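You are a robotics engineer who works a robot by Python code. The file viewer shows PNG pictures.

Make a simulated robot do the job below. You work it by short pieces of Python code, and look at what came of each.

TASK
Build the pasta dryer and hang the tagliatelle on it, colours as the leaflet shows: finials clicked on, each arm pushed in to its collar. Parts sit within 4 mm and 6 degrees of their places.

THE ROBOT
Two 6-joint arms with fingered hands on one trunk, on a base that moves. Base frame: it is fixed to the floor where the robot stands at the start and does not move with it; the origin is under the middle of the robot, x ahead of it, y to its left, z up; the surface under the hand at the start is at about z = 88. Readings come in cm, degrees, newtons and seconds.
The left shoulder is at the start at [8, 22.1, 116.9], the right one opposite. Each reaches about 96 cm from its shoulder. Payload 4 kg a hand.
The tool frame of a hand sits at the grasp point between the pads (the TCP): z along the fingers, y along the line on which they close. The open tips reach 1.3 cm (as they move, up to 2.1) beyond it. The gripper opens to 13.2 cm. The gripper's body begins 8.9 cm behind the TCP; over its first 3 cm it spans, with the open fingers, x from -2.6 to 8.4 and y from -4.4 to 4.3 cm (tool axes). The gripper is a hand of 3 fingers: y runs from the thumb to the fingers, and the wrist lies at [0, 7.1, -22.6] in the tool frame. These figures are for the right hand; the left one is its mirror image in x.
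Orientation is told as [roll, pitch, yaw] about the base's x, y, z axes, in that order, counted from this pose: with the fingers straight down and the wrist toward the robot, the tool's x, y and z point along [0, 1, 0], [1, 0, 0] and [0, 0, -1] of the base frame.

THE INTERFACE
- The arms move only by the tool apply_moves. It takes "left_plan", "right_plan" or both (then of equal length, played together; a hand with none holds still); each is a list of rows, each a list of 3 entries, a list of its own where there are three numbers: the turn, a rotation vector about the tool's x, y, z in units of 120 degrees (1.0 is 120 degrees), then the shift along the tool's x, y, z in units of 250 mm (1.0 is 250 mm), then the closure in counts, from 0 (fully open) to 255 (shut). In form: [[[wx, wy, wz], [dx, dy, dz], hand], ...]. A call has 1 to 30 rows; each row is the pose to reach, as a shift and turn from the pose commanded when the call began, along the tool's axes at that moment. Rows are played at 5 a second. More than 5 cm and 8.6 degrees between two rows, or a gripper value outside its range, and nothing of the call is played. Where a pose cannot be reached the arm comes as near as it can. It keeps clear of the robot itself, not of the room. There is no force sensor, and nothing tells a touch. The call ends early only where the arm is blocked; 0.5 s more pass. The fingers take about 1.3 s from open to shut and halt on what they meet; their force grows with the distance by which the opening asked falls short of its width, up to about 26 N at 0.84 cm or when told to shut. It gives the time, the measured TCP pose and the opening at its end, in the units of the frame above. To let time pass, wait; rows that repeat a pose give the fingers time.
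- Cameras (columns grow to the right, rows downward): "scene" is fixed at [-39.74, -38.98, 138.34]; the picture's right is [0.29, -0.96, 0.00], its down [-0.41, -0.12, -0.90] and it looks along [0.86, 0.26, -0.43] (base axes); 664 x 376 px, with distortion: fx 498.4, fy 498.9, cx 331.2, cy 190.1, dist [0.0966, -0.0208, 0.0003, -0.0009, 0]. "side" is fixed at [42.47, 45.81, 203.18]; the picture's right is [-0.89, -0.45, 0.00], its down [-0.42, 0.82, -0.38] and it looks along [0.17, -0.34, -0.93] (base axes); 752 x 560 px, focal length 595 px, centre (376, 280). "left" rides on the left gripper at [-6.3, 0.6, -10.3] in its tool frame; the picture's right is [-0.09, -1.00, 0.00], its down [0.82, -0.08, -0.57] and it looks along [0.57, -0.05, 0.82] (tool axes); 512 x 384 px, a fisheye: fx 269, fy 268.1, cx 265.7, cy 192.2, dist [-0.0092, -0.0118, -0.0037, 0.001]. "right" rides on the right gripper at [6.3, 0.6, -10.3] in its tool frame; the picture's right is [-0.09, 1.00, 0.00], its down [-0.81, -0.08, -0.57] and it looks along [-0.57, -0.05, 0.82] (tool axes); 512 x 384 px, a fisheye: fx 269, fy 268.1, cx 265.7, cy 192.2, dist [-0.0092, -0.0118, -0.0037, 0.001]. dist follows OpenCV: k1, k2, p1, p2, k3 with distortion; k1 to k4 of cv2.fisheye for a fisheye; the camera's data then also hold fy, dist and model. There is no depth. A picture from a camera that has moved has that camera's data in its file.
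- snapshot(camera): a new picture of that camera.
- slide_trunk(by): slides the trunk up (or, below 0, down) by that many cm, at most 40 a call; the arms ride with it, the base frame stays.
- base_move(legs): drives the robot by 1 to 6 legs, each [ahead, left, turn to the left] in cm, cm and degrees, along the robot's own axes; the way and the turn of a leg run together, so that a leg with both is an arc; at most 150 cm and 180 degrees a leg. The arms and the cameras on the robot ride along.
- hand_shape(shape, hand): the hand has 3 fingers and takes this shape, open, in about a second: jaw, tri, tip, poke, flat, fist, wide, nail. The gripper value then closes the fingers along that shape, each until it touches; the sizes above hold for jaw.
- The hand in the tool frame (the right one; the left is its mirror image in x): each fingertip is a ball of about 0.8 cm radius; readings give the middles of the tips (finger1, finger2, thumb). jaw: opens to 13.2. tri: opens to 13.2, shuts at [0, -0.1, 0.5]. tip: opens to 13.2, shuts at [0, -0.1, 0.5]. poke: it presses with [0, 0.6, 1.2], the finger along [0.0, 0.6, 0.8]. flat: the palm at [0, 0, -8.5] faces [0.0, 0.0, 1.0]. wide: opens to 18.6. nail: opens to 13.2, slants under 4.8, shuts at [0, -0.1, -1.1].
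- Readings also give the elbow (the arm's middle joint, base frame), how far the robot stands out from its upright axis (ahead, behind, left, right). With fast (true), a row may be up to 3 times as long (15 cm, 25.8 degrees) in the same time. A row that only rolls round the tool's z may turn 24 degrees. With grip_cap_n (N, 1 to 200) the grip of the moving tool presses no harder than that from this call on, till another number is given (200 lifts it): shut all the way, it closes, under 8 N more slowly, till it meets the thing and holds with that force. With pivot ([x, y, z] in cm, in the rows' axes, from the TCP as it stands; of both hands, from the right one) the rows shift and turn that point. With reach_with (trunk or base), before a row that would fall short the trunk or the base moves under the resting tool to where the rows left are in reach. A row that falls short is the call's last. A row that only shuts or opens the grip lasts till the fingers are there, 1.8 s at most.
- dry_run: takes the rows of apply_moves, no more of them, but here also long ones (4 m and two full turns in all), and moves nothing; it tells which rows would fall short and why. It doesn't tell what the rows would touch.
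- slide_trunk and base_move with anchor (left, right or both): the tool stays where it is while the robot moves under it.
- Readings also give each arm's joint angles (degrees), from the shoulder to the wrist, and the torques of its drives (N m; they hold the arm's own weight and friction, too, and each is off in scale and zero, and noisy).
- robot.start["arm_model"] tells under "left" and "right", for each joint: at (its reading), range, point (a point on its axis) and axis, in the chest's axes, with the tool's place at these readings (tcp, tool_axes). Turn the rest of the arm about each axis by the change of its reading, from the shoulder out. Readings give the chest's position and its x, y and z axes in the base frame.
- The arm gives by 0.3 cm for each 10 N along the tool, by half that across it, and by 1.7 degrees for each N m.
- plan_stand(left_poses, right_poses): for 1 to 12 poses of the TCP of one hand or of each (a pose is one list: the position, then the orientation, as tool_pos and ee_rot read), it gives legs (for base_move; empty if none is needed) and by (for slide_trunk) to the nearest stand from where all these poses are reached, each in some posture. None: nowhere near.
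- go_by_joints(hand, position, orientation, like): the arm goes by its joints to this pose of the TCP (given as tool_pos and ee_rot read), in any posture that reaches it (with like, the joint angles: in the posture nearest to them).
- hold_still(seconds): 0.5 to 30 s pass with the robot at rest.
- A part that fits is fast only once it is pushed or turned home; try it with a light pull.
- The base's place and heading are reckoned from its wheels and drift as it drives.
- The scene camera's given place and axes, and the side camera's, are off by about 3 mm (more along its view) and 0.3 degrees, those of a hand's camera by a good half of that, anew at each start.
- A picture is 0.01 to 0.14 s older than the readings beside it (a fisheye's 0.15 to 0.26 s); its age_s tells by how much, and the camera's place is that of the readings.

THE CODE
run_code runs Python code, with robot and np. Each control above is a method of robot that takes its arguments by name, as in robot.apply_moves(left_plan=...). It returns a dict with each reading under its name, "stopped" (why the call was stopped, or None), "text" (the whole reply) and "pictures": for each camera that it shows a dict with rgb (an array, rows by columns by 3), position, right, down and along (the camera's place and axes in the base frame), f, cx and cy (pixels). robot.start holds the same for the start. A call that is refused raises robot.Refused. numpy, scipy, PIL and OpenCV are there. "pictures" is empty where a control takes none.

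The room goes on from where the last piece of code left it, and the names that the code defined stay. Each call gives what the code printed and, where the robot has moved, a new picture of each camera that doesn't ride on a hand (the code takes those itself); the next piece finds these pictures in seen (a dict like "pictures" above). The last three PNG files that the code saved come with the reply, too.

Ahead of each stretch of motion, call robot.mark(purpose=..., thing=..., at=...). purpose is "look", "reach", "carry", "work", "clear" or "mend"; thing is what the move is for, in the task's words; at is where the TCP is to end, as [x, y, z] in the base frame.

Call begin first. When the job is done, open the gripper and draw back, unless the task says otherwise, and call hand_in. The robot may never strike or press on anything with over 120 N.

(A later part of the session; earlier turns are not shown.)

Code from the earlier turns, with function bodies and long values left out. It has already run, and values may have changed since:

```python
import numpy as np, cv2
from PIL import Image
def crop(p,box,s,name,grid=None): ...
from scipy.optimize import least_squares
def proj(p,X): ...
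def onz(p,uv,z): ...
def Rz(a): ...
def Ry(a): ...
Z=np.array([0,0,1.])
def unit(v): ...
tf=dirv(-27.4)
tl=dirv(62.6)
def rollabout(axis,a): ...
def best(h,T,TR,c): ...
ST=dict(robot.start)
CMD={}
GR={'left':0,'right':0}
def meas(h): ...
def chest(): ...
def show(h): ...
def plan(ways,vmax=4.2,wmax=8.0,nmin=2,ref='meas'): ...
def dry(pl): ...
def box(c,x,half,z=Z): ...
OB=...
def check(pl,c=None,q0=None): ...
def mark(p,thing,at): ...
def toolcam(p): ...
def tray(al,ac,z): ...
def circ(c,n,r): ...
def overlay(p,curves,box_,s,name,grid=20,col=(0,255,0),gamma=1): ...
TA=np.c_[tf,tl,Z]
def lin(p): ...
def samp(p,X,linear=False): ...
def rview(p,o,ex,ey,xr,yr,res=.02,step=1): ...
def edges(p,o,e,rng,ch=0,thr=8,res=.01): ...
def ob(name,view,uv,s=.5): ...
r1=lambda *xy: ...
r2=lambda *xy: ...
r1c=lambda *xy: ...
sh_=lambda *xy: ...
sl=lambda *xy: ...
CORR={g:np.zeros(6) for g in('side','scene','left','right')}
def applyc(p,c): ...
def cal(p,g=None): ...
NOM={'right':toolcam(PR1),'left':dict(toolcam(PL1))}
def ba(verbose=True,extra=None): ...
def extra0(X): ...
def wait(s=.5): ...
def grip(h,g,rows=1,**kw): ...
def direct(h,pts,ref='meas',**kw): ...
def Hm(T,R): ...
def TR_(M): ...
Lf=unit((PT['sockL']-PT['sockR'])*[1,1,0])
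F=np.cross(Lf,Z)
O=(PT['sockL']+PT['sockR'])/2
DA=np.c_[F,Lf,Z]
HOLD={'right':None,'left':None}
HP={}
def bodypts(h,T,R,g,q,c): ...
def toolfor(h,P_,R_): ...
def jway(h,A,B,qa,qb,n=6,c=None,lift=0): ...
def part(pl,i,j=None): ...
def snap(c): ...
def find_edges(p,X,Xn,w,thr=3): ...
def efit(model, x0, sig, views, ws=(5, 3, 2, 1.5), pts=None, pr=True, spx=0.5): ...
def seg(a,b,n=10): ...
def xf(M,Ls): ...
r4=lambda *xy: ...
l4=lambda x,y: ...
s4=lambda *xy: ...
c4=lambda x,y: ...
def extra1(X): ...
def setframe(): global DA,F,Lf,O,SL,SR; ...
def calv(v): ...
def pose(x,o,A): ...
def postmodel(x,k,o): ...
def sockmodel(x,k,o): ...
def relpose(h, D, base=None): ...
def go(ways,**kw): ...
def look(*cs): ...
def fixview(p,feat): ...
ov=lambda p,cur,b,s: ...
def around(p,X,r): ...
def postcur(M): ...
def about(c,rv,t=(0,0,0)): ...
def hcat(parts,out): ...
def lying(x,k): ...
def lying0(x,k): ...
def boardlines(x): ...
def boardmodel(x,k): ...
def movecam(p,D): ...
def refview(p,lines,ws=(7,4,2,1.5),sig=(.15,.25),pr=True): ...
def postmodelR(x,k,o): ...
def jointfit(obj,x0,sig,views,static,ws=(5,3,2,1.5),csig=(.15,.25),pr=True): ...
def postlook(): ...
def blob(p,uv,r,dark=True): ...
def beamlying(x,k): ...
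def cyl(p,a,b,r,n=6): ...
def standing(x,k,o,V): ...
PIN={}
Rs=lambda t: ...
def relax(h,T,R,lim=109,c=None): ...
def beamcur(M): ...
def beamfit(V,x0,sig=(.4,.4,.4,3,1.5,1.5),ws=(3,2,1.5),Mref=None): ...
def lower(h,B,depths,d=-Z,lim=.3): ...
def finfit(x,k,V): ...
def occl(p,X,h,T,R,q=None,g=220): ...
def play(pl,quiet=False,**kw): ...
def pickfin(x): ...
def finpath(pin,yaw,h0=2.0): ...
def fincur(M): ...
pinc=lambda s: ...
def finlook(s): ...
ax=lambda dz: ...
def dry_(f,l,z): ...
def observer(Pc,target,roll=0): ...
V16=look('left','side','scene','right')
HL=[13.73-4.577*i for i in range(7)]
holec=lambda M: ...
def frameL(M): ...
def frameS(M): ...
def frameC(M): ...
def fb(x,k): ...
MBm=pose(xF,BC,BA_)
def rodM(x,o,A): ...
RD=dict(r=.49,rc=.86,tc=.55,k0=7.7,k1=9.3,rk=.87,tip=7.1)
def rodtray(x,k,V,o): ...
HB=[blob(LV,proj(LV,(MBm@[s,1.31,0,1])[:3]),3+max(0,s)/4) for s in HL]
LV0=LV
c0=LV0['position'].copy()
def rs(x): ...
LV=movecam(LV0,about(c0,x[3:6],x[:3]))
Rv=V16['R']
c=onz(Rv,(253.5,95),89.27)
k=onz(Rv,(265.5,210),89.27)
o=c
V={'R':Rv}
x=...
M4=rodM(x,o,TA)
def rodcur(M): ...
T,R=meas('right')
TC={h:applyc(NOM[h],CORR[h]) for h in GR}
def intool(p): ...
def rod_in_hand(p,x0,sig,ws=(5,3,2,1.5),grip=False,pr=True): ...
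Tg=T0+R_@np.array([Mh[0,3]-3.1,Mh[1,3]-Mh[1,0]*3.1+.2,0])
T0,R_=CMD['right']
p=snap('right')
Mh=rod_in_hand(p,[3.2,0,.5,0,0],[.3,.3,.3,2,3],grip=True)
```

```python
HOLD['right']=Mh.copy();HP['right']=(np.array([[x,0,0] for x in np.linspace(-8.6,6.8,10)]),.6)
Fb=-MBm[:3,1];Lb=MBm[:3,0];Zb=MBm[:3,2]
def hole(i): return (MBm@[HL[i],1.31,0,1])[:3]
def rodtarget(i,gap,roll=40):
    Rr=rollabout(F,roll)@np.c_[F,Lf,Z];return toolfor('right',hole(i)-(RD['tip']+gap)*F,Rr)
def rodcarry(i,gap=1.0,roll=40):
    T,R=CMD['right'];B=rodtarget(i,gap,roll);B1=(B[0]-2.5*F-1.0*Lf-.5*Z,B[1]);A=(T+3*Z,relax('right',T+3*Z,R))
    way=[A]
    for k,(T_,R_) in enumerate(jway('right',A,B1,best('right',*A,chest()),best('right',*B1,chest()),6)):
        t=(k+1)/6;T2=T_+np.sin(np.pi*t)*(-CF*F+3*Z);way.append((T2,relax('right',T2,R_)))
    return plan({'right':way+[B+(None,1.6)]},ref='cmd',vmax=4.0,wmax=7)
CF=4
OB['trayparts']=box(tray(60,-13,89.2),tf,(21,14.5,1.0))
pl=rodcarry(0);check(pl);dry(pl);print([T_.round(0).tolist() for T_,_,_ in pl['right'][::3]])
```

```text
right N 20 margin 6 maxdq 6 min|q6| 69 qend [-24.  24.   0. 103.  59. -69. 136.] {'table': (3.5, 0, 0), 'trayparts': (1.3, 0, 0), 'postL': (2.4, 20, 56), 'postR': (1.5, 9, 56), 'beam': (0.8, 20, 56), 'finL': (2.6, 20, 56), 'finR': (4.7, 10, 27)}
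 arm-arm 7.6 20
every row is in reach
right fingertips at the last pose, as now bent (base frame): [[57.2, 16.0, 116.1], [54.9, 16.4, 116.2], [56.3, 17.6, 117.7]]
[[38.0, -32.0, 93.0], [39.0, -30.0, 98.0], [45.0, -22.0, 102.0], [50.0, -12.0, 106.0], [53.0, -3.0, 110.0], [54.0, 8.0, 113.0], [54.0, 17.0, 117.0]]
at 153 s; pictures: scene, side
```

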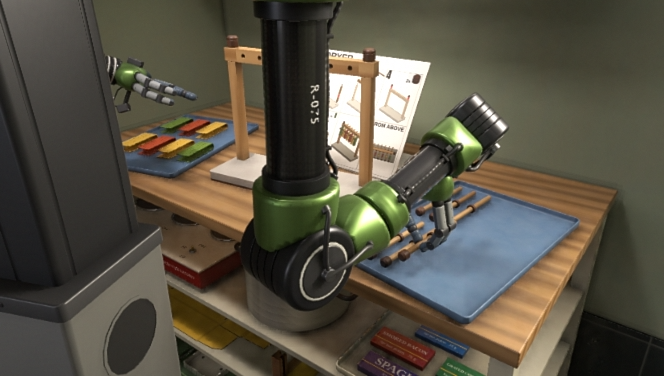

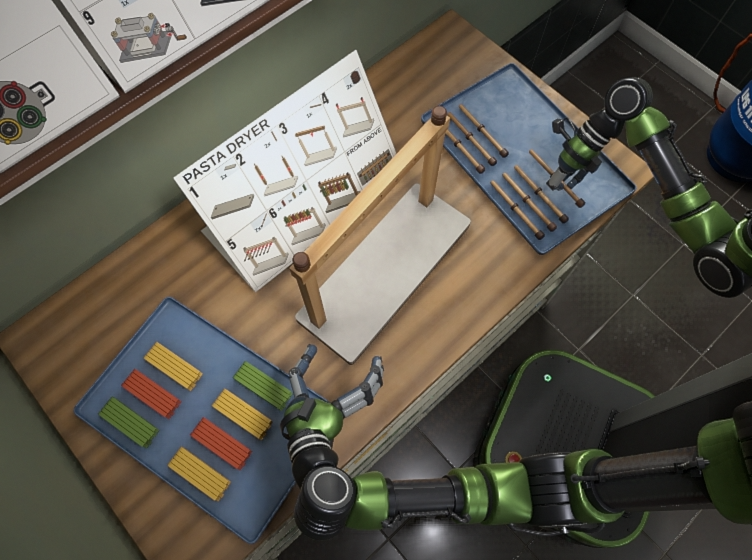

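```python
CF=7.5
pl=rodcarry(0);check(pl);play(pl);wait(.5);show('right')
def lookL():
    p=snap('left');p.update({k:LV[k] for k in('position','right','down','along')});return p
def rodviews(): return {'L':lookL(),'S':cal(snap('side')),'C':cal(snap('scene'))}
V=rodviews();M=Hm(*CMD['right'])@HOLD['right']
def rodlines(p,M): 
    a=lambda t:M[:3,3]+t*M[:3,0];return cyl(p,a(0),a(RD['tip']),RD['r'],8)
overlay(V['L'],rodcur(M)+rodlines(V['L'],M)+holec(MBm),around(V['L'],M[:3,3]+2*F,90),7,'a.png',10)
hcat([ov(V[k],rodcur(M)+rodlines(V[k],M),around(V[k],M[:3,3]+0*F,55),6) for k in'SC'],'b.png')
```

```text
right N 19 margin 6 maxdq 6 min|q6| 69 qend [-24.  24.   0. 103.  59. -69. 136.] {'table': (3.5, 0, 0), 'trayparts': (1.3, 0, 0), 'postL': (2.4, 19, 56), 'postR': (4.7, 9, 56), 'beam': (0.8, 19, 56), 'finL': (2.6, 19, 56)}
 arm-arm 7.6 19
right N 19 at [ 56.18  16.86 117.29] err [-0.01 -0.03  0.18] ang [0.   0.02 0.16] w 1.09 t 157.6
right t 158.1 pos [56.17, 16.84, 117.28] rot [-0.3, 40.0, -101.9] w 1.09 q [-23.8, 23.7, 0.0, 104.2, 58.7, -69.7, 136.8] 
   tips [[1.24, 0.87, 0.36], [-1.15, 0.94, 0.43], [0.11, -0.95, 0.2]] tq [-0.81, 17.24, -0.72, 5.79, 0.58, 0.62, -0.08]
at 158 s; pictures: scene, side, a.png, b.png
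```

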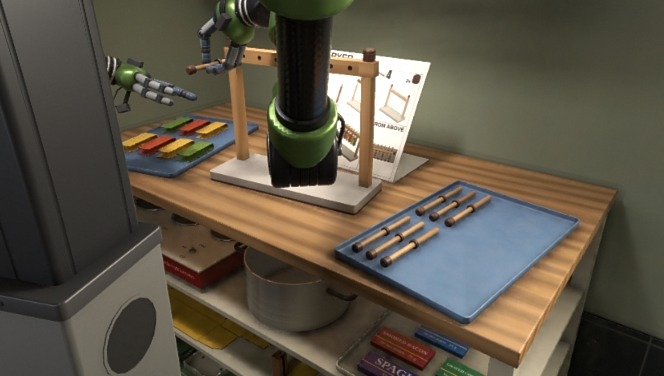

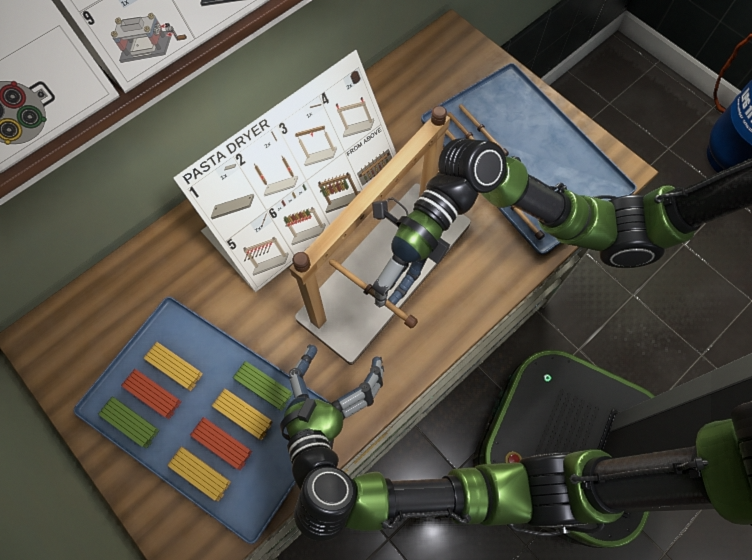

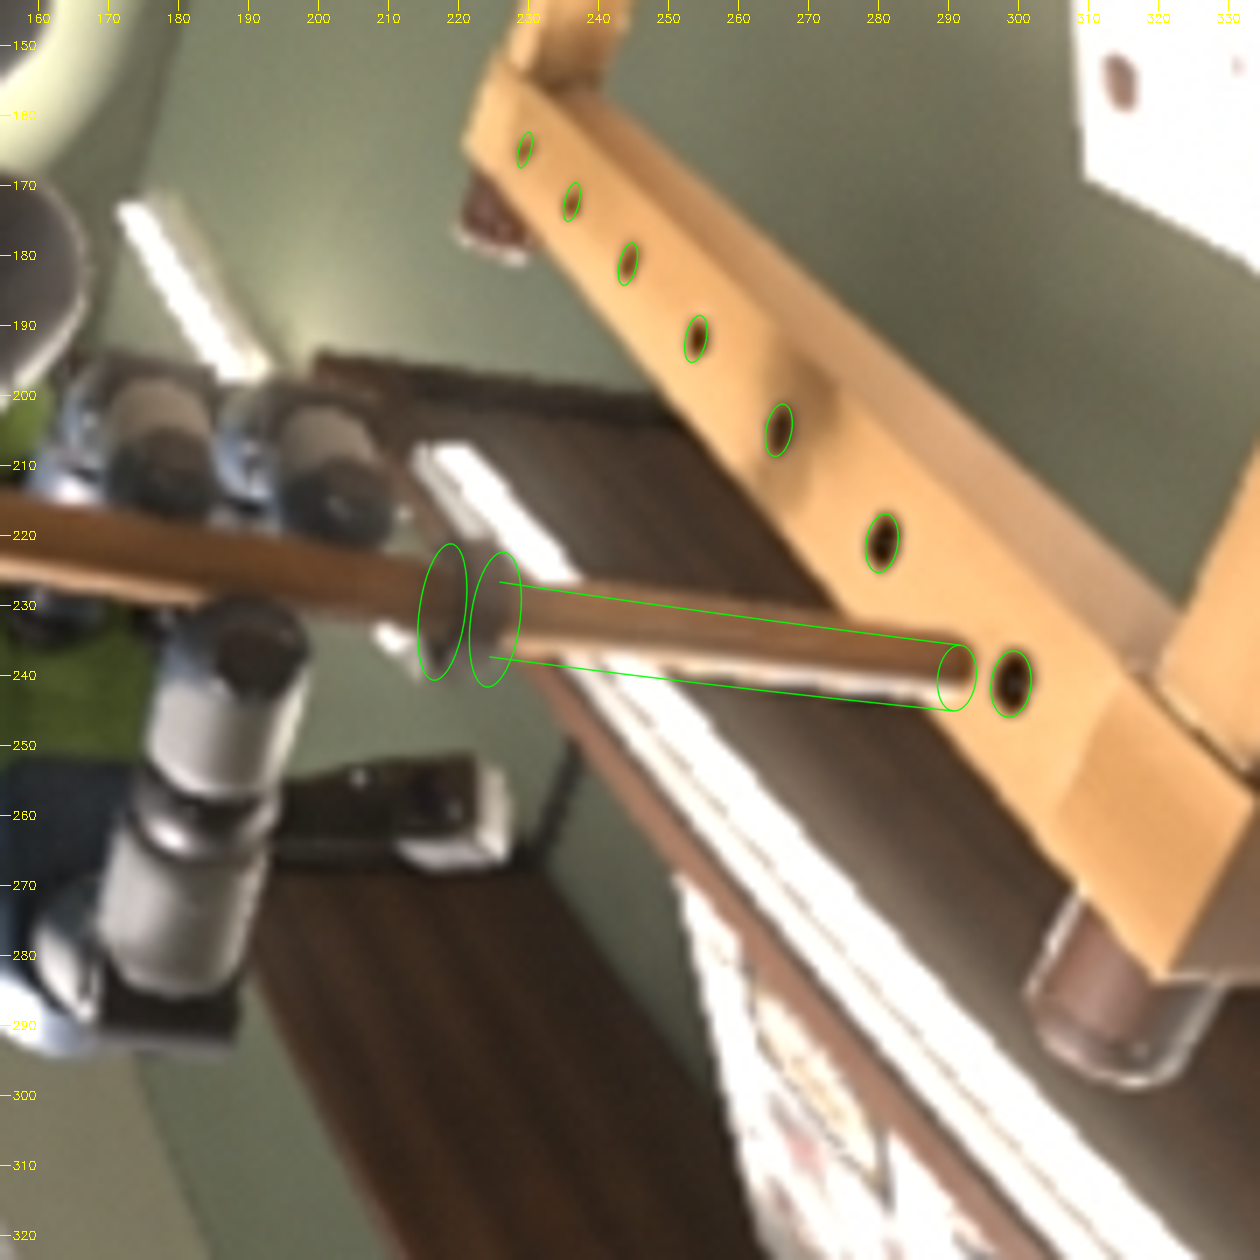

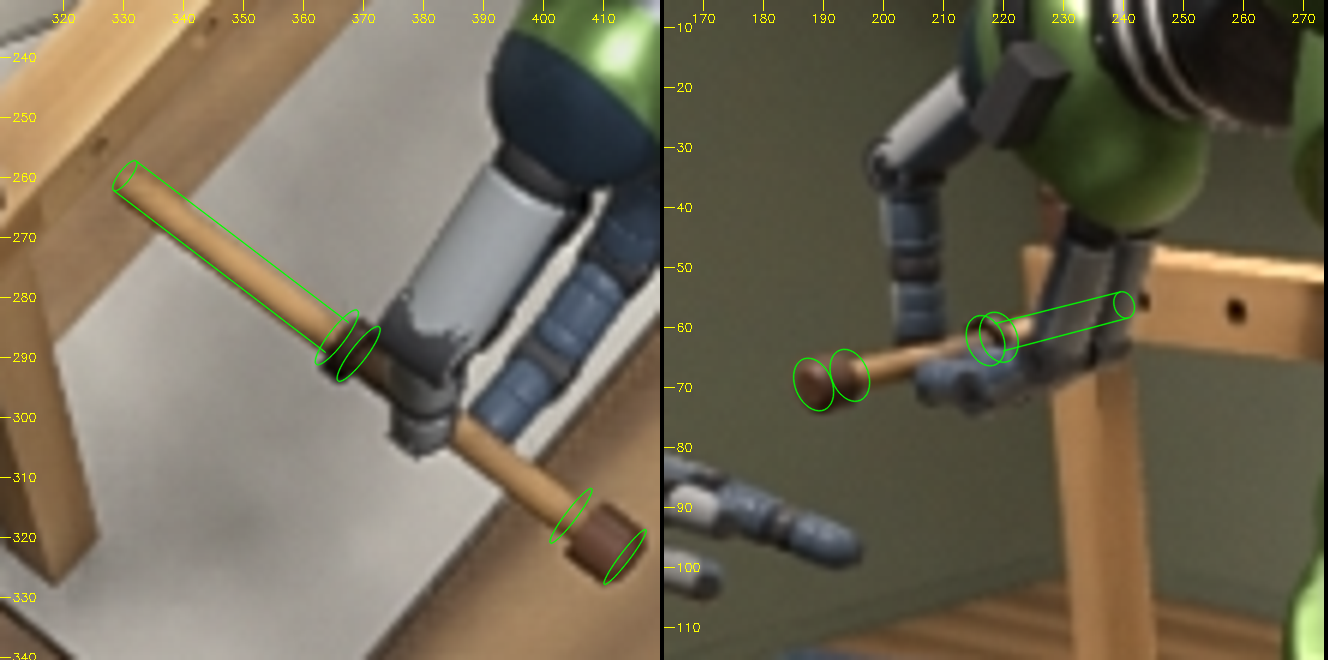

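```python
BG={'L':LV,'S':V16['S'],'C':V16['C']}
def strip(p,M,t0=-9.8,t1=8.6,hw=1.3,res=.0125):
    ts=np.arange(t0,t1,res*1.1);ss=np.arange(-hw,hw,res);A=M[:3,3]+ts[:,None]*M[:3,0];n=np.cross(M[:3,0],A-p['position']);n/=np.linalg.norm(n,axis=1)[:,None]
    X=A[None]+ss[:,None,None]*n[None];a=np.ascontiguousarray(samp(p,X.reshape(-1,3)).reshape(len(ss),len(ts),3).astype(np.uint8))
    for s in(-RD['r'],RD['r']):
        y=int(round((s+hw)/res));a[y,::6]=(0,255,0)
    for t in(0,-RD['tc'],-RD['k0'],-RD['k1'],RD['tip']):
        a[::6,int(round((t-t0)/res/1.1))]=(0,255,0)
    return a
def rodfit(V,i,x0,ws=(2.5,1.5,1.2),pr=True,ends=True):
    o=hole(i)-RD['tip']*F
    def MM(x):
        R=DA@Rz(x[3])@Ry(x[4]);tip=hole(i)+DA@x[:3];return Hm(tip-RD['tip']*R[:,0],R)
    def model(x,k):
        M=MM(x);a=lambda t:M[:3,3]+t*M[:3,0];p=V[k];r=RD['r']+x[5+'LS'.index(k)]
        def cap(t,rr):
            v=p['position']-a(t);v=unit(v-M[:3,0]*(v@M[:3,0]));n=np.cross(M[:3,0],v);th=np.radians(np.linspace(-45,45,5))
            return a(t)+rr*(np.outer(np.cos(th),v)+np.outer(np.sin(th),n))
        E=cyl(p,a(1.0),a(3.8),r,8)+cyl(p,a(4),a(6.8),r,8)+cyl(p,a(-5.2),a(-7.0),r,6)+cyl(p,a(-RD['k0']-.4),a(-RD['k1']+.4),r+.38,4)
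        return E+[cap(-RD['k0'],RD['rk']),cap(0,RD['rc'])]
    x=efit(model,np.r_[x0,0,0],[.3,.3,.3,1.5,1.5,.03,.03],{k:V[k] for k in'LS'},ws=ws,pr=pr,spx=.35)
    print('tip-hole (F,Lf,Z)',x[:3].round(2),'yaw,pitch',x[3:5].round(2));return x,MM(x)
x,M=rodfit(V,0,[-1,0,0,0,0])
Image.fromarray(np.vstack([strip(V[k],M) for k in'LSC'])).save('a.png')
p=snap('right');Mh=rod_in_hand(p,[3.2,0,.5,0,0],[.3,.3,.3,2,3],grip=True);overlay(intool(p),rodcur(Mh),(130,0,400,300),3,'b.png')
```

```text
fit [-1.166, 0.101, -0.237, 0.311, 0.498, 0.034, -0.004]
 sd [0.023, 0.018, 0.017, 0.096, 0.097, 0.008, 0.01]
   L [0.3, 0.0, -0.3, -0.2, -0.1, 0.3, None, 0.1, 0.8, -0.2]
   S [0.0, 0.2, -0.1, -0.3, -0.0, 0.0, 0.2, -0.1, 0.5, -0.1]
tip-hole (F,Lf,Z) [-1.17  0.1  -0.24] yaw,pitch [0.31 0.5 ]
fit [3.328, 0.108, -0.276, -0.153, -0.659]
 sd [0.036, 0.008, 0.087, 0.068, 0.407]
   R [0.1, 0.0, -0.3, -0.0, 0.5, 0.4, -0.0, -0.0, 0.0, 0.2, -0.4]
rod in tool [ 3.33 -0.11  0.28] dir [ 1.    0.   -0.01] tip [10.58 -0.09  0.19]
at 158 s; pictures: a.png, b.png
```

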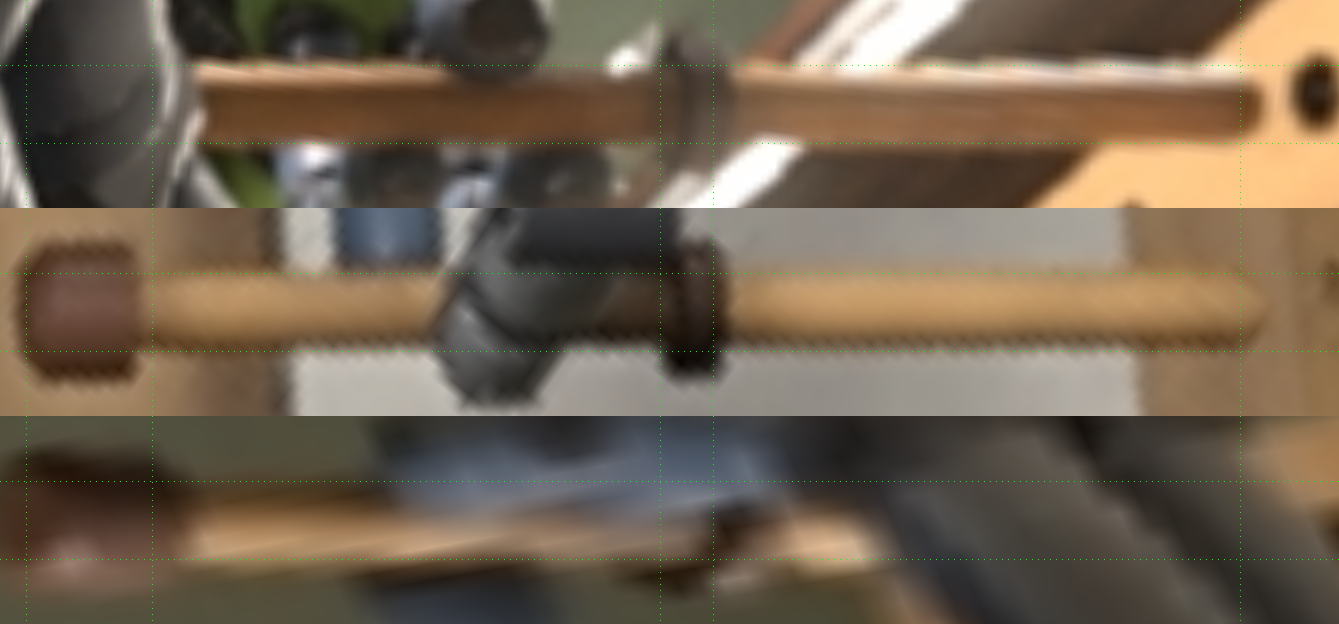

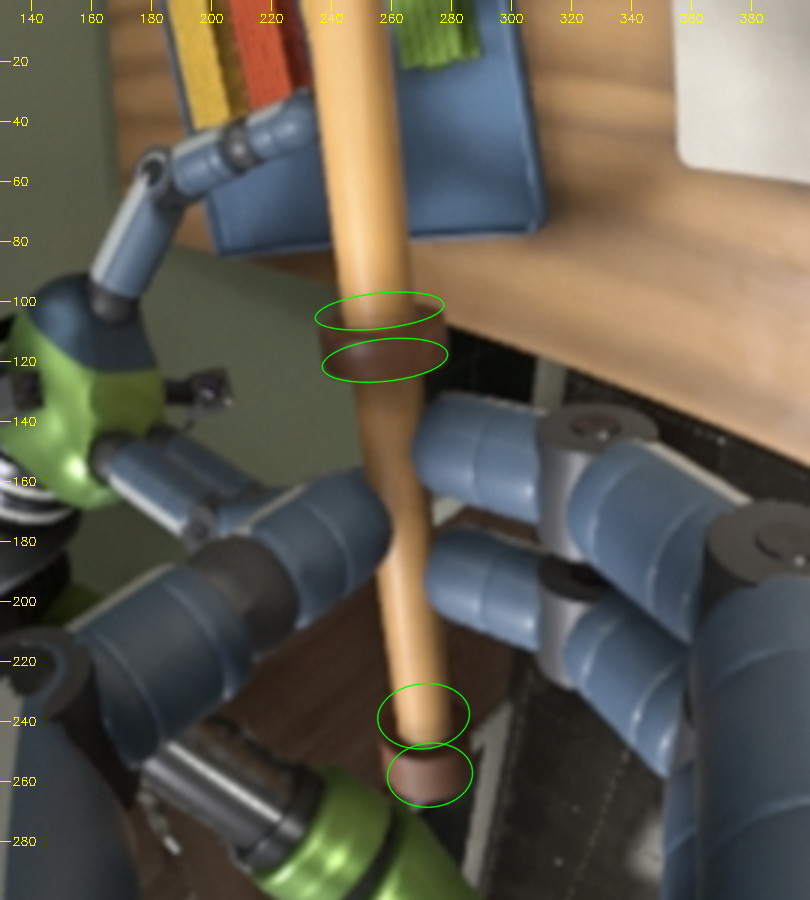

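```python
B=relpose('right',Hm(.85*F-.10*Lf+.24*Z,np.eye(3)))
mark('work','arm',B[0]+7.55*F)
go({'right':[B]},vmax=.5,nmin=3);wait(.5)
V=rodviews();x,M=rodfit(V,0,[-.3,0,0,.3,.5],ws=(1.5,1.2))
Image.fromarray(np.vstack([strip(V[k],M) for k in'LS'])).save('a.png')
hcat([ov(V[k],[],around(V[k],hole(0)-F,22),14) for k in'LS'],'b.png')
```

```text
right N 3 at [ 57.    16.43 117.41] err [ 0.   -0.19  0.06] ang [0.   0.02 0.16] w 1.09 t 159.1
fit [-0.271, -0.045, -0.068, 0.369, 0.586, 0.024, -0.001]
 sd [0.018, 0.016, 0.016, 0.09, 0.088, 0.008, 0.009]
   L [0.5, -0.1, -0.1, -0.1, -0.1, 0.1, -0.1, 0.9, 0.2, -0.0]
   S [-0.1, 0.3, -0.0, -0.1, 0.1, -0.0, 0.1, -0.1, None, -0.1]
tip-hole (F,Lf,Z) [-0.27 -0.04 -0.07] yaw,pitch [0.37 0.59]
at 160 s; pictures: scene, side, a.png, b.png
```

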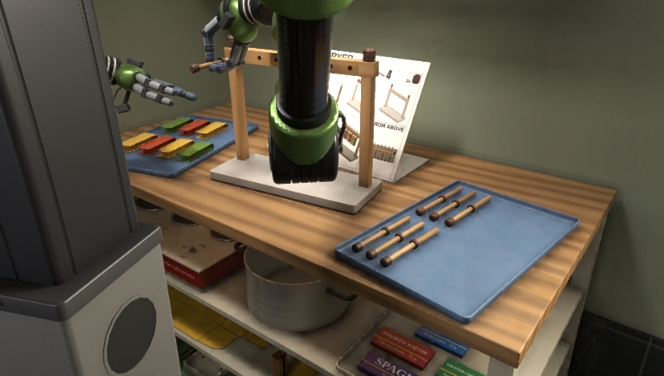

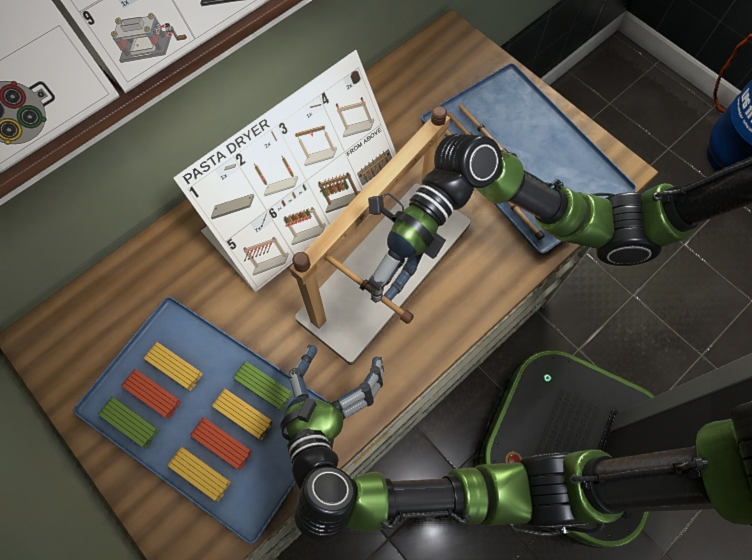

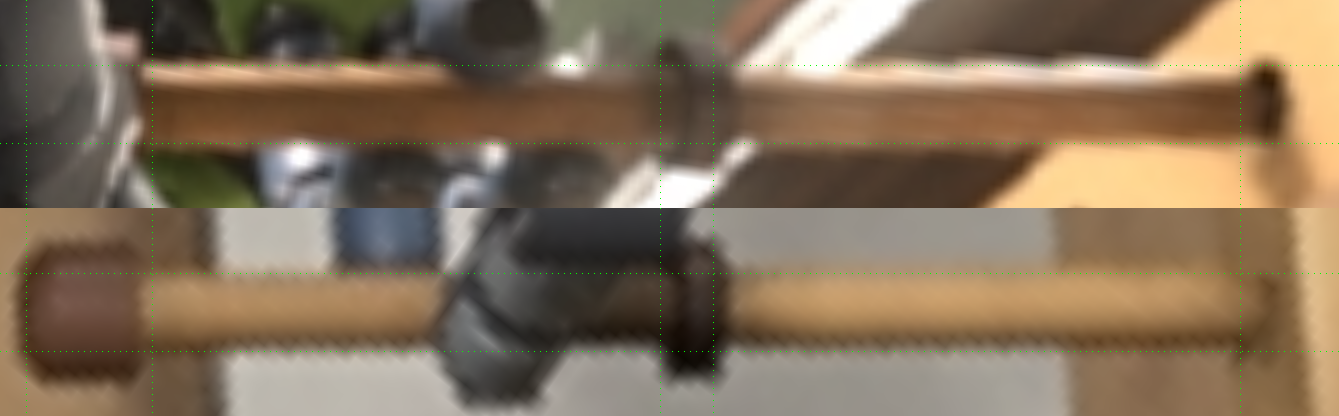

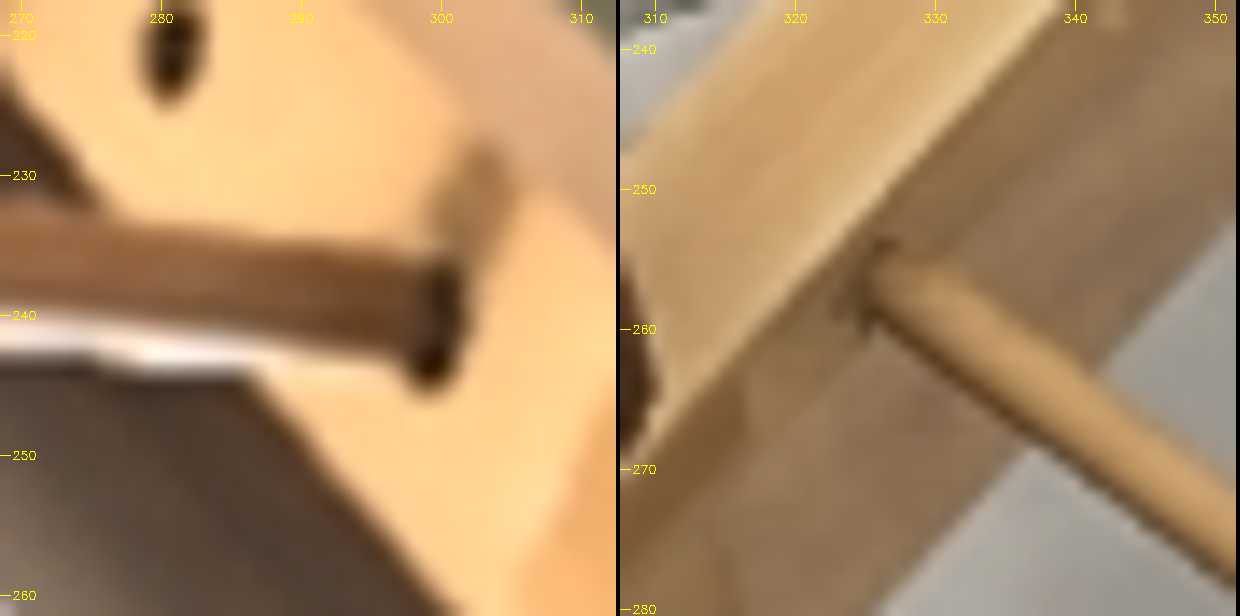

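```python
def shift(p0,p1,uv,r=9):
    u,v=int(round(uv[0])),int(round(uv[1]));g=lambda p:cv2.cvtColor(p['rgb'],cv2.COLOR_RGB2GRAY).astype(np.float32)
    a=g(p0)[v-r:v+r+1,u-r:u+r+1];b=g(p1)[v-r-8:v+r+9,u-r-8:u+r+9];m=cv2.matchTemplate(b,a,cv2.TM_CCOEFF_NORMED);_,mx,_,(x,y)=cv2.minMaxLoc(m)
    f=lambda l,c,r_:.5*(l-r_)/(l-2*c+r_)
    if 0<x<16 and 0<y<16: return np.array([x-8+f(m[y,x-1],m[y,x],m[y,x+1]),y-8+f(m[y-1,x],m[y,x],m[y+1,x])]),mx
    return np.array([x-8.,y-8]),mx
def frameshift(S1=None,ref=None):
    S1=S1 or cal(snap('side'));ref=ref or BG['S'];out=[]
    for s in'LR':
        X=np.r_[PIN[s][:2],120.5];u=proj(ref,X);d,m=shift(ref,S1,u,7);out.append(DA.T@(onz(ref,u+d,120.5)-X))
        print(' finial',s,out[-1][:2].round(2),round(m,2),end='')
    print();return out
B=relpose('right',Hm(.03*Lf+.06*Z,np.eye(3)));BI=B;print(ST['right_joint torques'])
lower('right',BI,[(.2,.5,.8,1.1)],d=F);frameshift()
V=rodviews();hcat([ov(V[k],[],around(V[k],hole(0)-F,22),14) for k in'LS'],'b.png')
```

```text
[-0.6, 17.4, -0.5, 5.63, 0.61, 0.61, -0.03]
right N 4 at [ 58.02  16.37 117.44] err [-0.06 -0.05  0.03] ang [0.02 0.09 0.22] w 1.08 t 160.8
   lag 0.1 [-0.55, 18.01, -0.1, 5.56, 0.61, 0.68, -0.15]
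 finial L [-0.02 -0.  ] 1.0 finial R [-0. -0.] 1.0
at 161 s; pictures: scene, side, b.png
```

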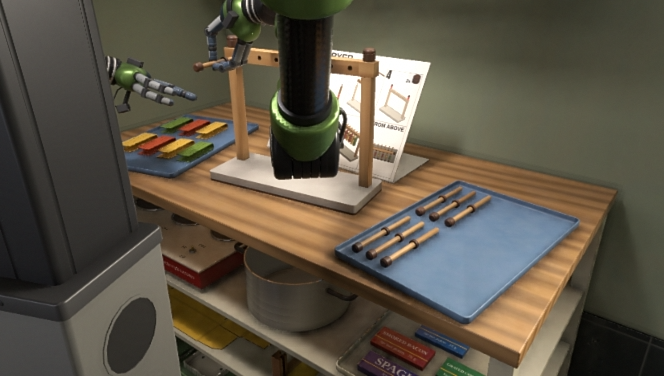

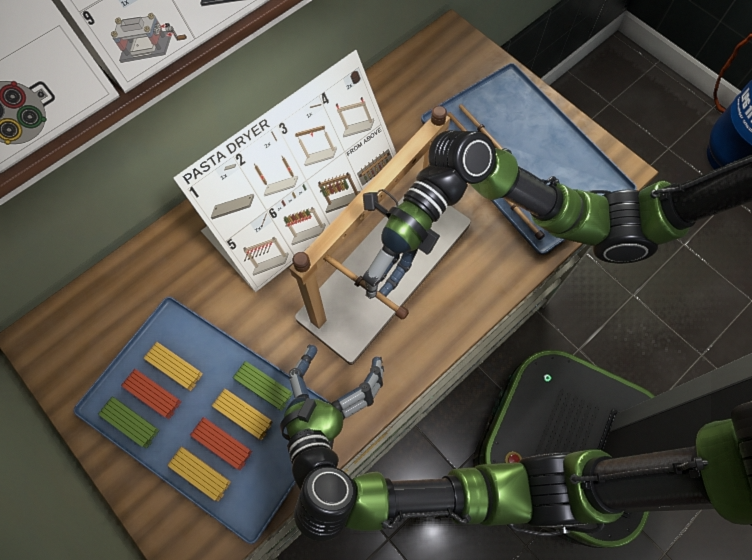

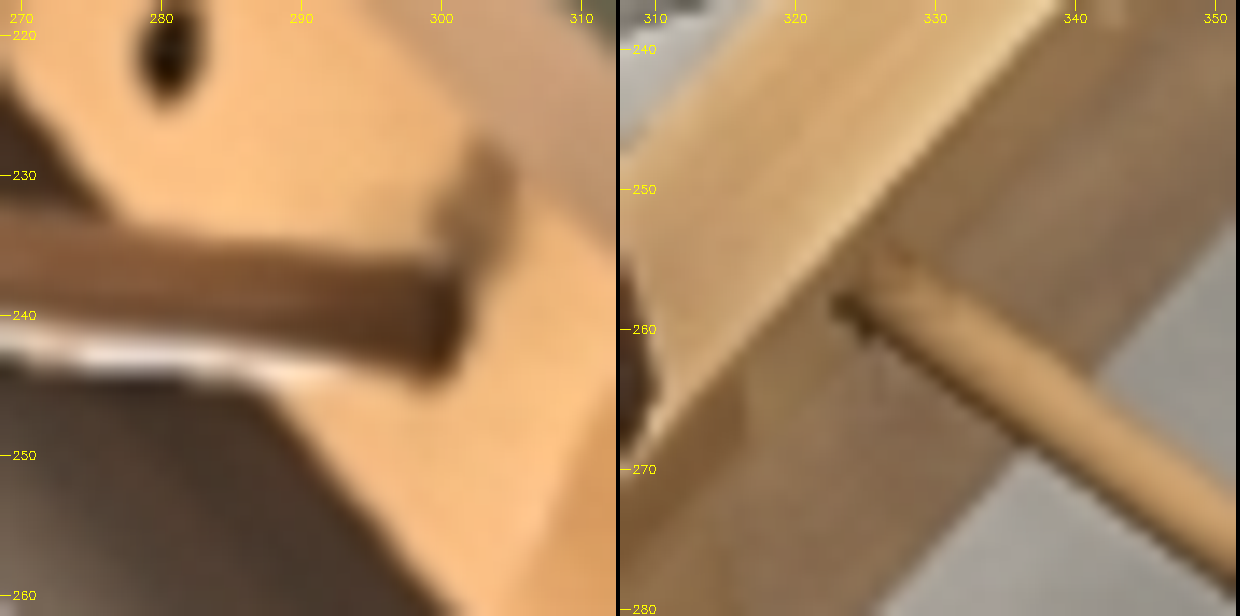

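```python
import inspect
mark('work','arm 1',BI[0]+7.5*F)
ok=lower('right',BI,[(1.8,2.6,3.4)],d=F,lim=.25)
fs=frameshift()
if ok and max(abs(a[0]) for a in fs)<.15:
    ok=lower('right',BI,[(4.3,5.2,6.0,6.6)],d=F,lim=.25)
    fs=frameshift()
V=rodviews()
hcat([(crop,V['L'],(100,60,420,300),2.5),(crop,V['S'],around(V['S'],hole(0),70),4.3)],'/tmp/a.png')
```

```text
right N 3 at [ 60.24  15.78 117.51] err [-0.09 -0.17  0.1 ] ang [0.02 0.09 0.22] w 1.08 t 162.0
   lag 0.01 [-0.49, 19.37, -0.45, 5.82, 0.54, 0.71, -0.06]
 finial L [-0.02 -0.01] 1.0 finial R [ 0.   -0.01] 1.0
right N 4 at [ 63.38  15.17 117.41] err [-0.08 -0.12 -0.  ] ang [0.02 0.09 0.22] w 1.08 t 163.3
   lag 0.0 [-0.68, 20.54, -0.47, 5.56, 0.52, 0.69, -0.13]
 finial L [ 0.11 -0.03] 0.91 finial R [ 0.53 -0.45] 0.59
at 163 s; pictures: scene, side, a.png
```

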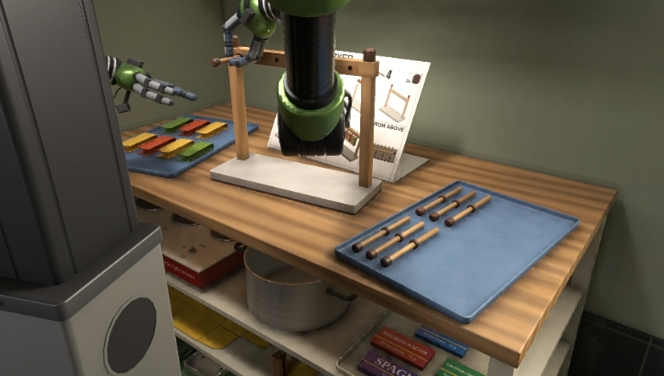

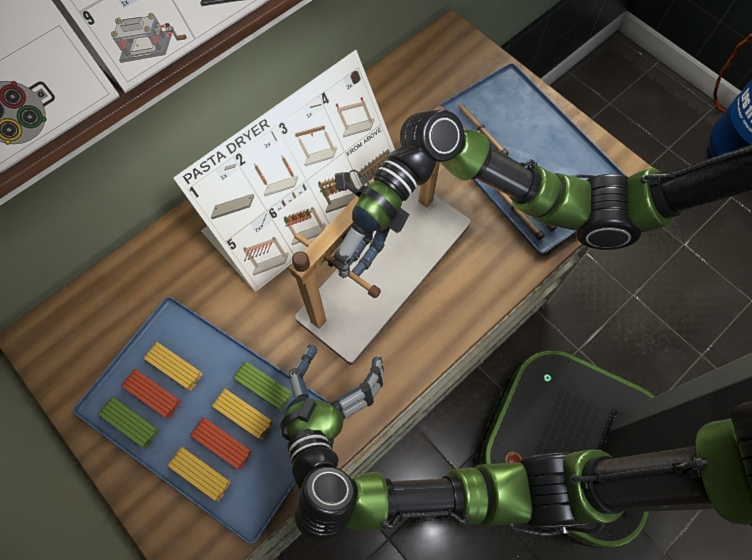

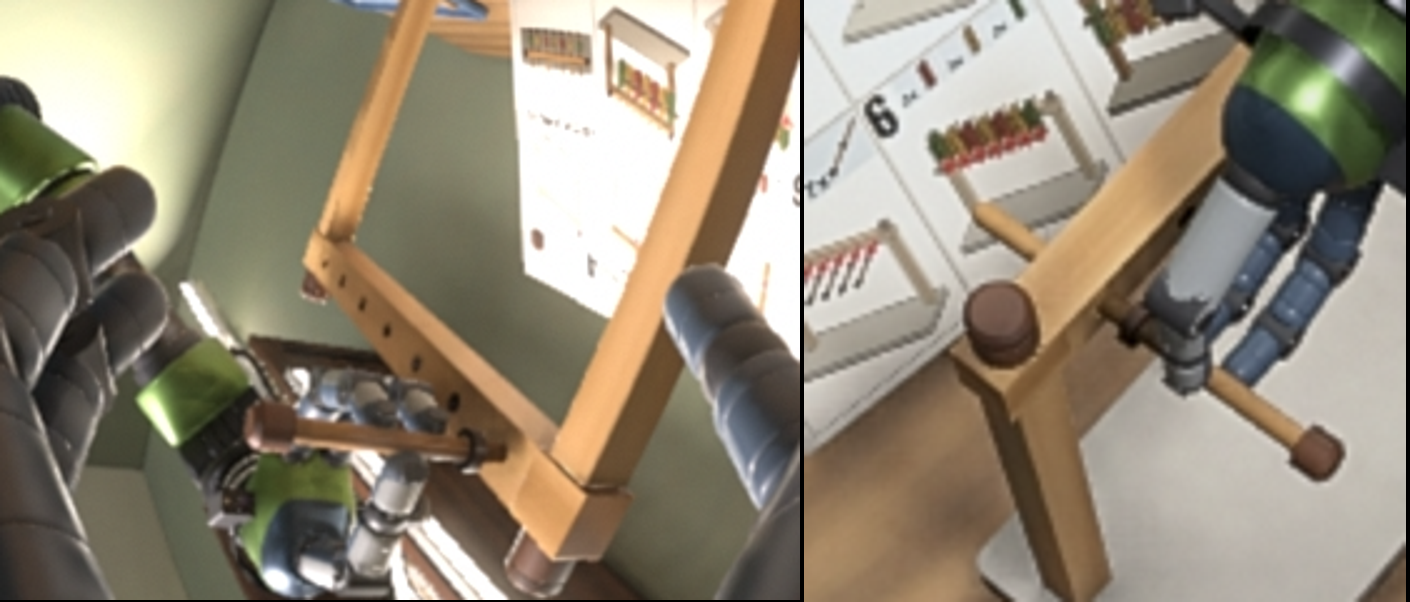

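```python
def frameL(p=None):
    p=p or lookL();o=[]
    for X in [np.r_[PIN['L'][:2],120.3],(MBm@[19.2,0,0,1])[:3],np.r_[PIN['R'][:2],115],hole(4)]:
        u=proj(LV,X);d,m=shift(LV,p,u,9);j=(proj(LV,X+F)-u);o.append((round(float(d@j/(j@j)),2),round(float(m),2)))
    print('frame along F (left cam)',o);return o
frameL(V['L'])
x,M=rodfit(V,0,[6.3,0,0,0,0])
hcat([(ov(V['L'],rodcur(M)+[circ(hole(0),F,.5)],around(V['L'],hole(0)-3*F,70),5)),(ov(V['S'],rodcur(M)+[circ(hole(0),F,.5)],around(V['S'],hole(0),50),7))],'/tmp/a.png')
```

```text
frame along F (left cam) [(0.06, 0.91), (0.01, 0.99), (0.03, 0.96), (0.02, 0.22)]
fit [6.131, 0.164, -0.037, 1.27, 0.788, 0.015, 0.011]
 sd [0.024, 0.022, 0.028, 0.104, 0.134, 0.011, 0.01]
   L [-0.2, 0.5, 0.5, -0.2, -0.1, -0.2, 0.1, 0.5, 0.3, -0.8]
   S [0.1, -0.3, 0.1, 0.2, 0.0, -0.0, -0.1, 0.0, None, 0.3]
tip-hole (F,Lf,Z) [ 6.13  0.16 -0.04] yaw,pitch [1.27 0.79]
at 163 s; pictures: a.png
```

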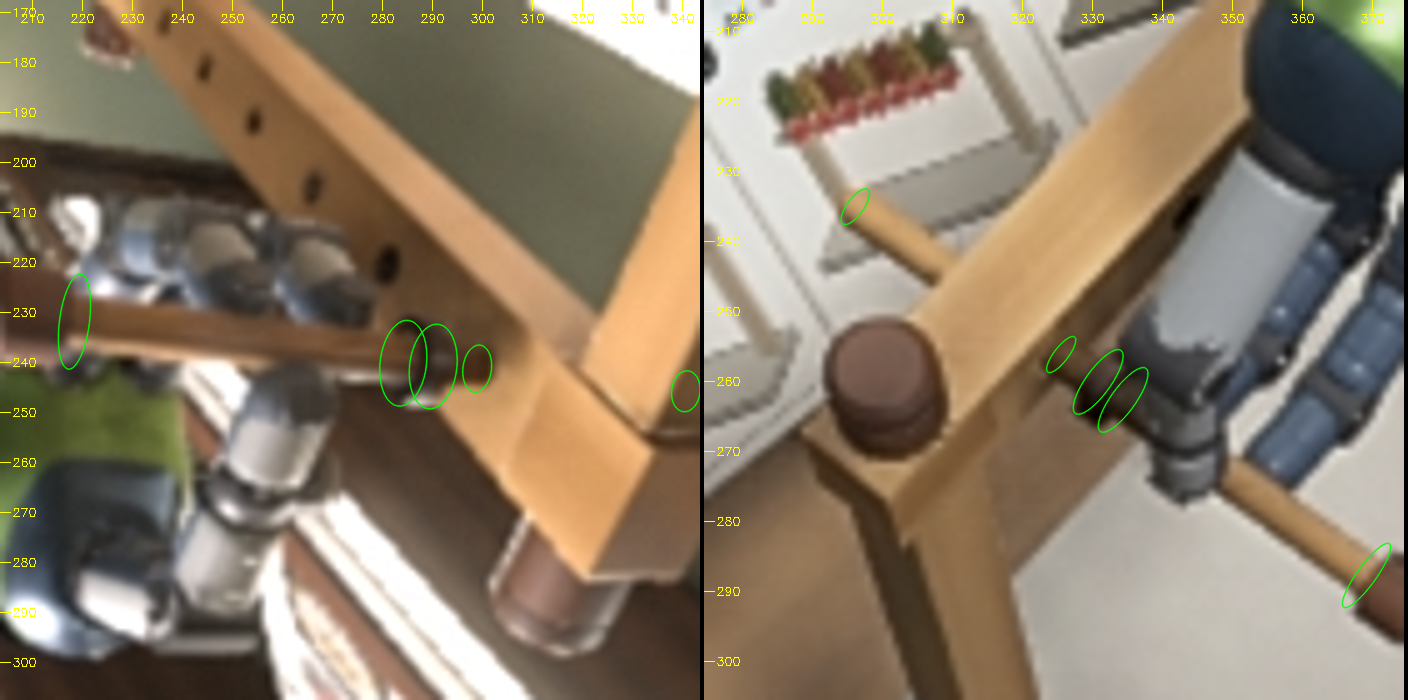

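```python
mark('work','arm 1',BI[0]+7.9*F)
ok=lower('right',BI,[(7.2,7.6,7.85)],d=F,lim=.25)
V=rodviews();frameshift(V['S']);frameL(V['L'])
x,M=rodfit(V,0,[7.25,0.15,0,1,.5])
hcat([(crop,V['L'],around(V['L'],hole(0)-3*F,70),5),(crop,V['S'],around(V['S'],hole(0),50),7)],'/tmp/a.png')
```

```text
right N 3 at [ 64.64  15.   117.5 ] err [-0.05 -0.03  0.09] ang [0.02 0.09 0.22] w 1.08 t 164.3
   lag -0.02 [-0.27, 21.43, -0.72, 5.87, 0.71, 0.72, -0.16]
 finial L [ 0.48 -0.01] 0.94 finial R [ 2.05 -0.47] 0.56
frame along F (left cam) [(0.53, 0.94), (0.56, 0.98), (0.16, 0.94), (0.28, 0.25)]
fit [7.096, 0.171, -0.082, 0.982, 0.994, 0.014, 0.004]
 sd [0.021, 0.022, 0.039, 0.106, 0.168, 0.011, 0.01]
   L [0.2, -0.2, None, 0.2, 0.0, -0.1, -0.0, -0.0, 0.9, -0.1]
   S [-0.2, -0.2, 0.1, 0.1, 0.1, -0.0, -0.1, 0.0, 0.0, -0.8]
tip-hole (F,Lf,Z) [ 7.1   0.17 -0.08] yaw,pitch [0.98 0.99]
at 164 s; pictures: scene, side, a.png
```

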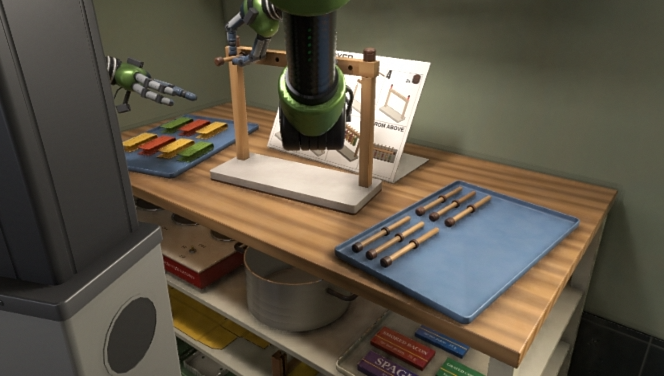

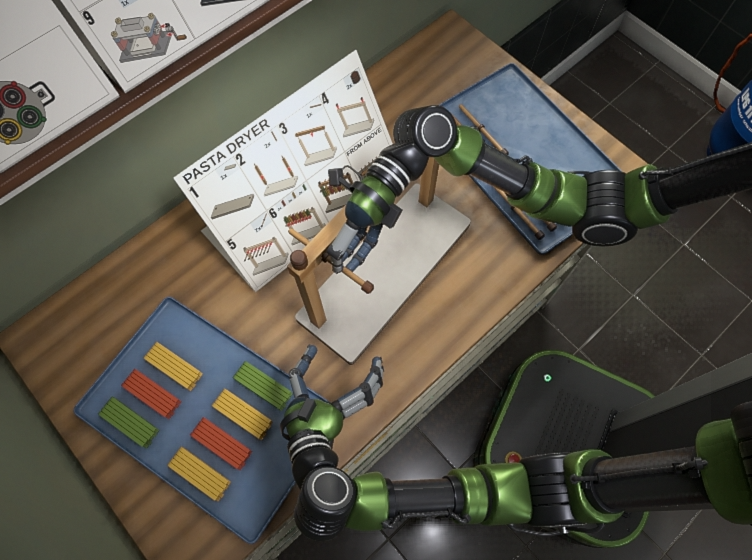

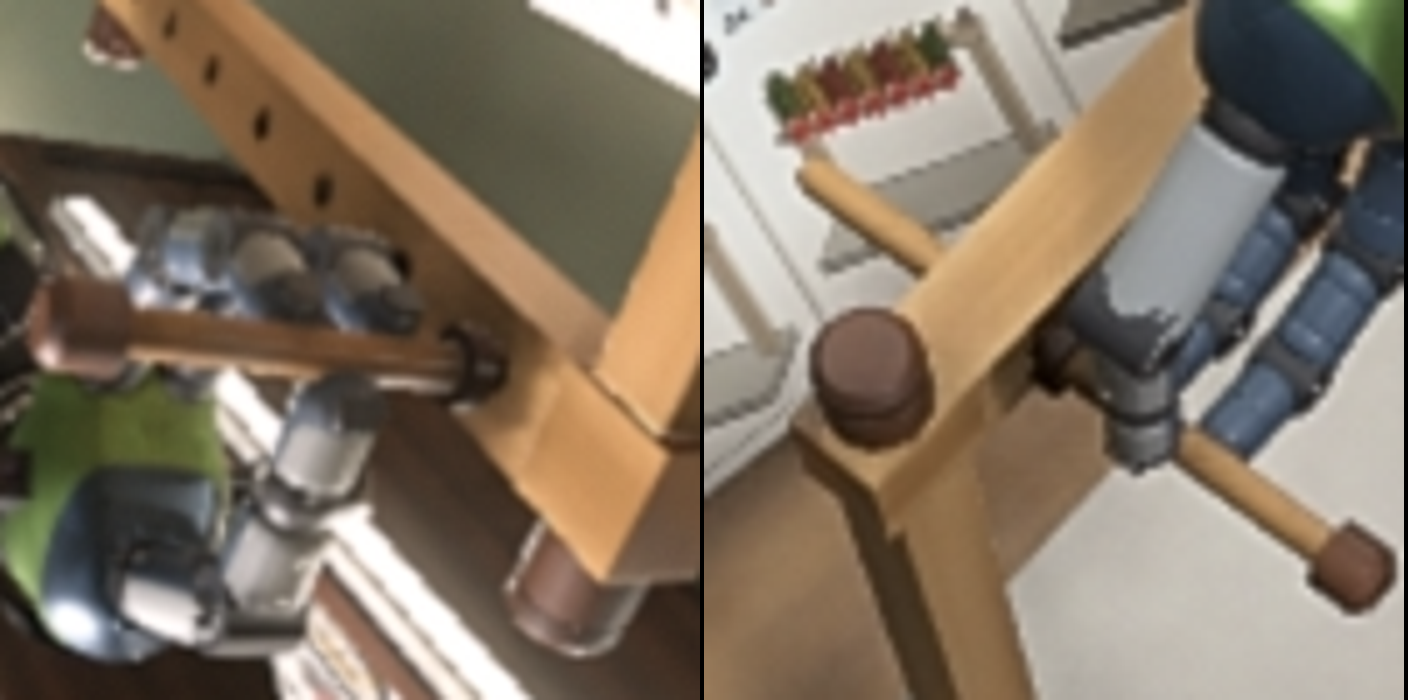

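```python
PRr=snap('right')
def gam(p,g=.6):
    q=dict(p);q['rgb']=(255*(p['rgb']/255.)**g).astype(np.uint8);return q
hcat([(crop,gam(V['L']),around(V['L'],hole(0)-.5*F,28),12),(crop,gam(PRr),(0,0,512,384),1.75)],'/tmp/a.png')
for nm,X in [('FL',O-7.5*F+20*Lf),('BL',O+7.5*F+20*Lf),('FR',O-7.5*F-20*Lf),('BR',O+7.5*F-20*Lf)]:
    pass
print(BG.keys())
for k in 'SC':
  if k in BG:
    for X in [O-10.3*F+20*Lf,O+4.5*F+20*Lf,O-10.3*F-20*Lf,O+4.5*F-20*Lf,np.r_[PIN['L'][:2],91],np.r_[PIN['R'][:2],91],np.r_[PIN['L'][:2],119.5],np.r_[PIN['R'][:2],119.5]]:
        u=proj(BG[k],X);d,m=shift(BG[k],V[k],u,7);print(k,u.round(0),d.round(2),round(m,2))
```

```text
dict_keys(['L', 'S', 'C'])
S [350. 362.] [ 0.01 -0.03] 1.0
S [294. 316.] [-0.01 -0.02] 1.0
S [471. 220.] [-0.09 -0.01] 0.98
S [416. 182.] [ 3.7  -7.03] 0.58
S [318. 320.] [-0.14  0.05] 0.98
S [426. 199.] [0.12 0.27] 0.81
S [301. 262.] [-2.4  -1.79] 0.95
S [439. 116.] [4.08 6.88] 0.39
C [208. 170.] [0.04 0.03] 1.0
C [246. 151.] [ 0.15 -0.09] 0.99
C [355. 205.] [8. 8.] 0.52
C [383. 180.] [8. 5.] 0.65
C [243. 156.] [ 0.16 -0.04] 0.99
C [365. 182.] [-0.98 -4.81] 0.71
C [232.  41.] [ 6.52 -0.69] 0.64
C [369.  55.] [ 0.22 -0.15] 0.96
at 164 s; pictures: a.png
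```

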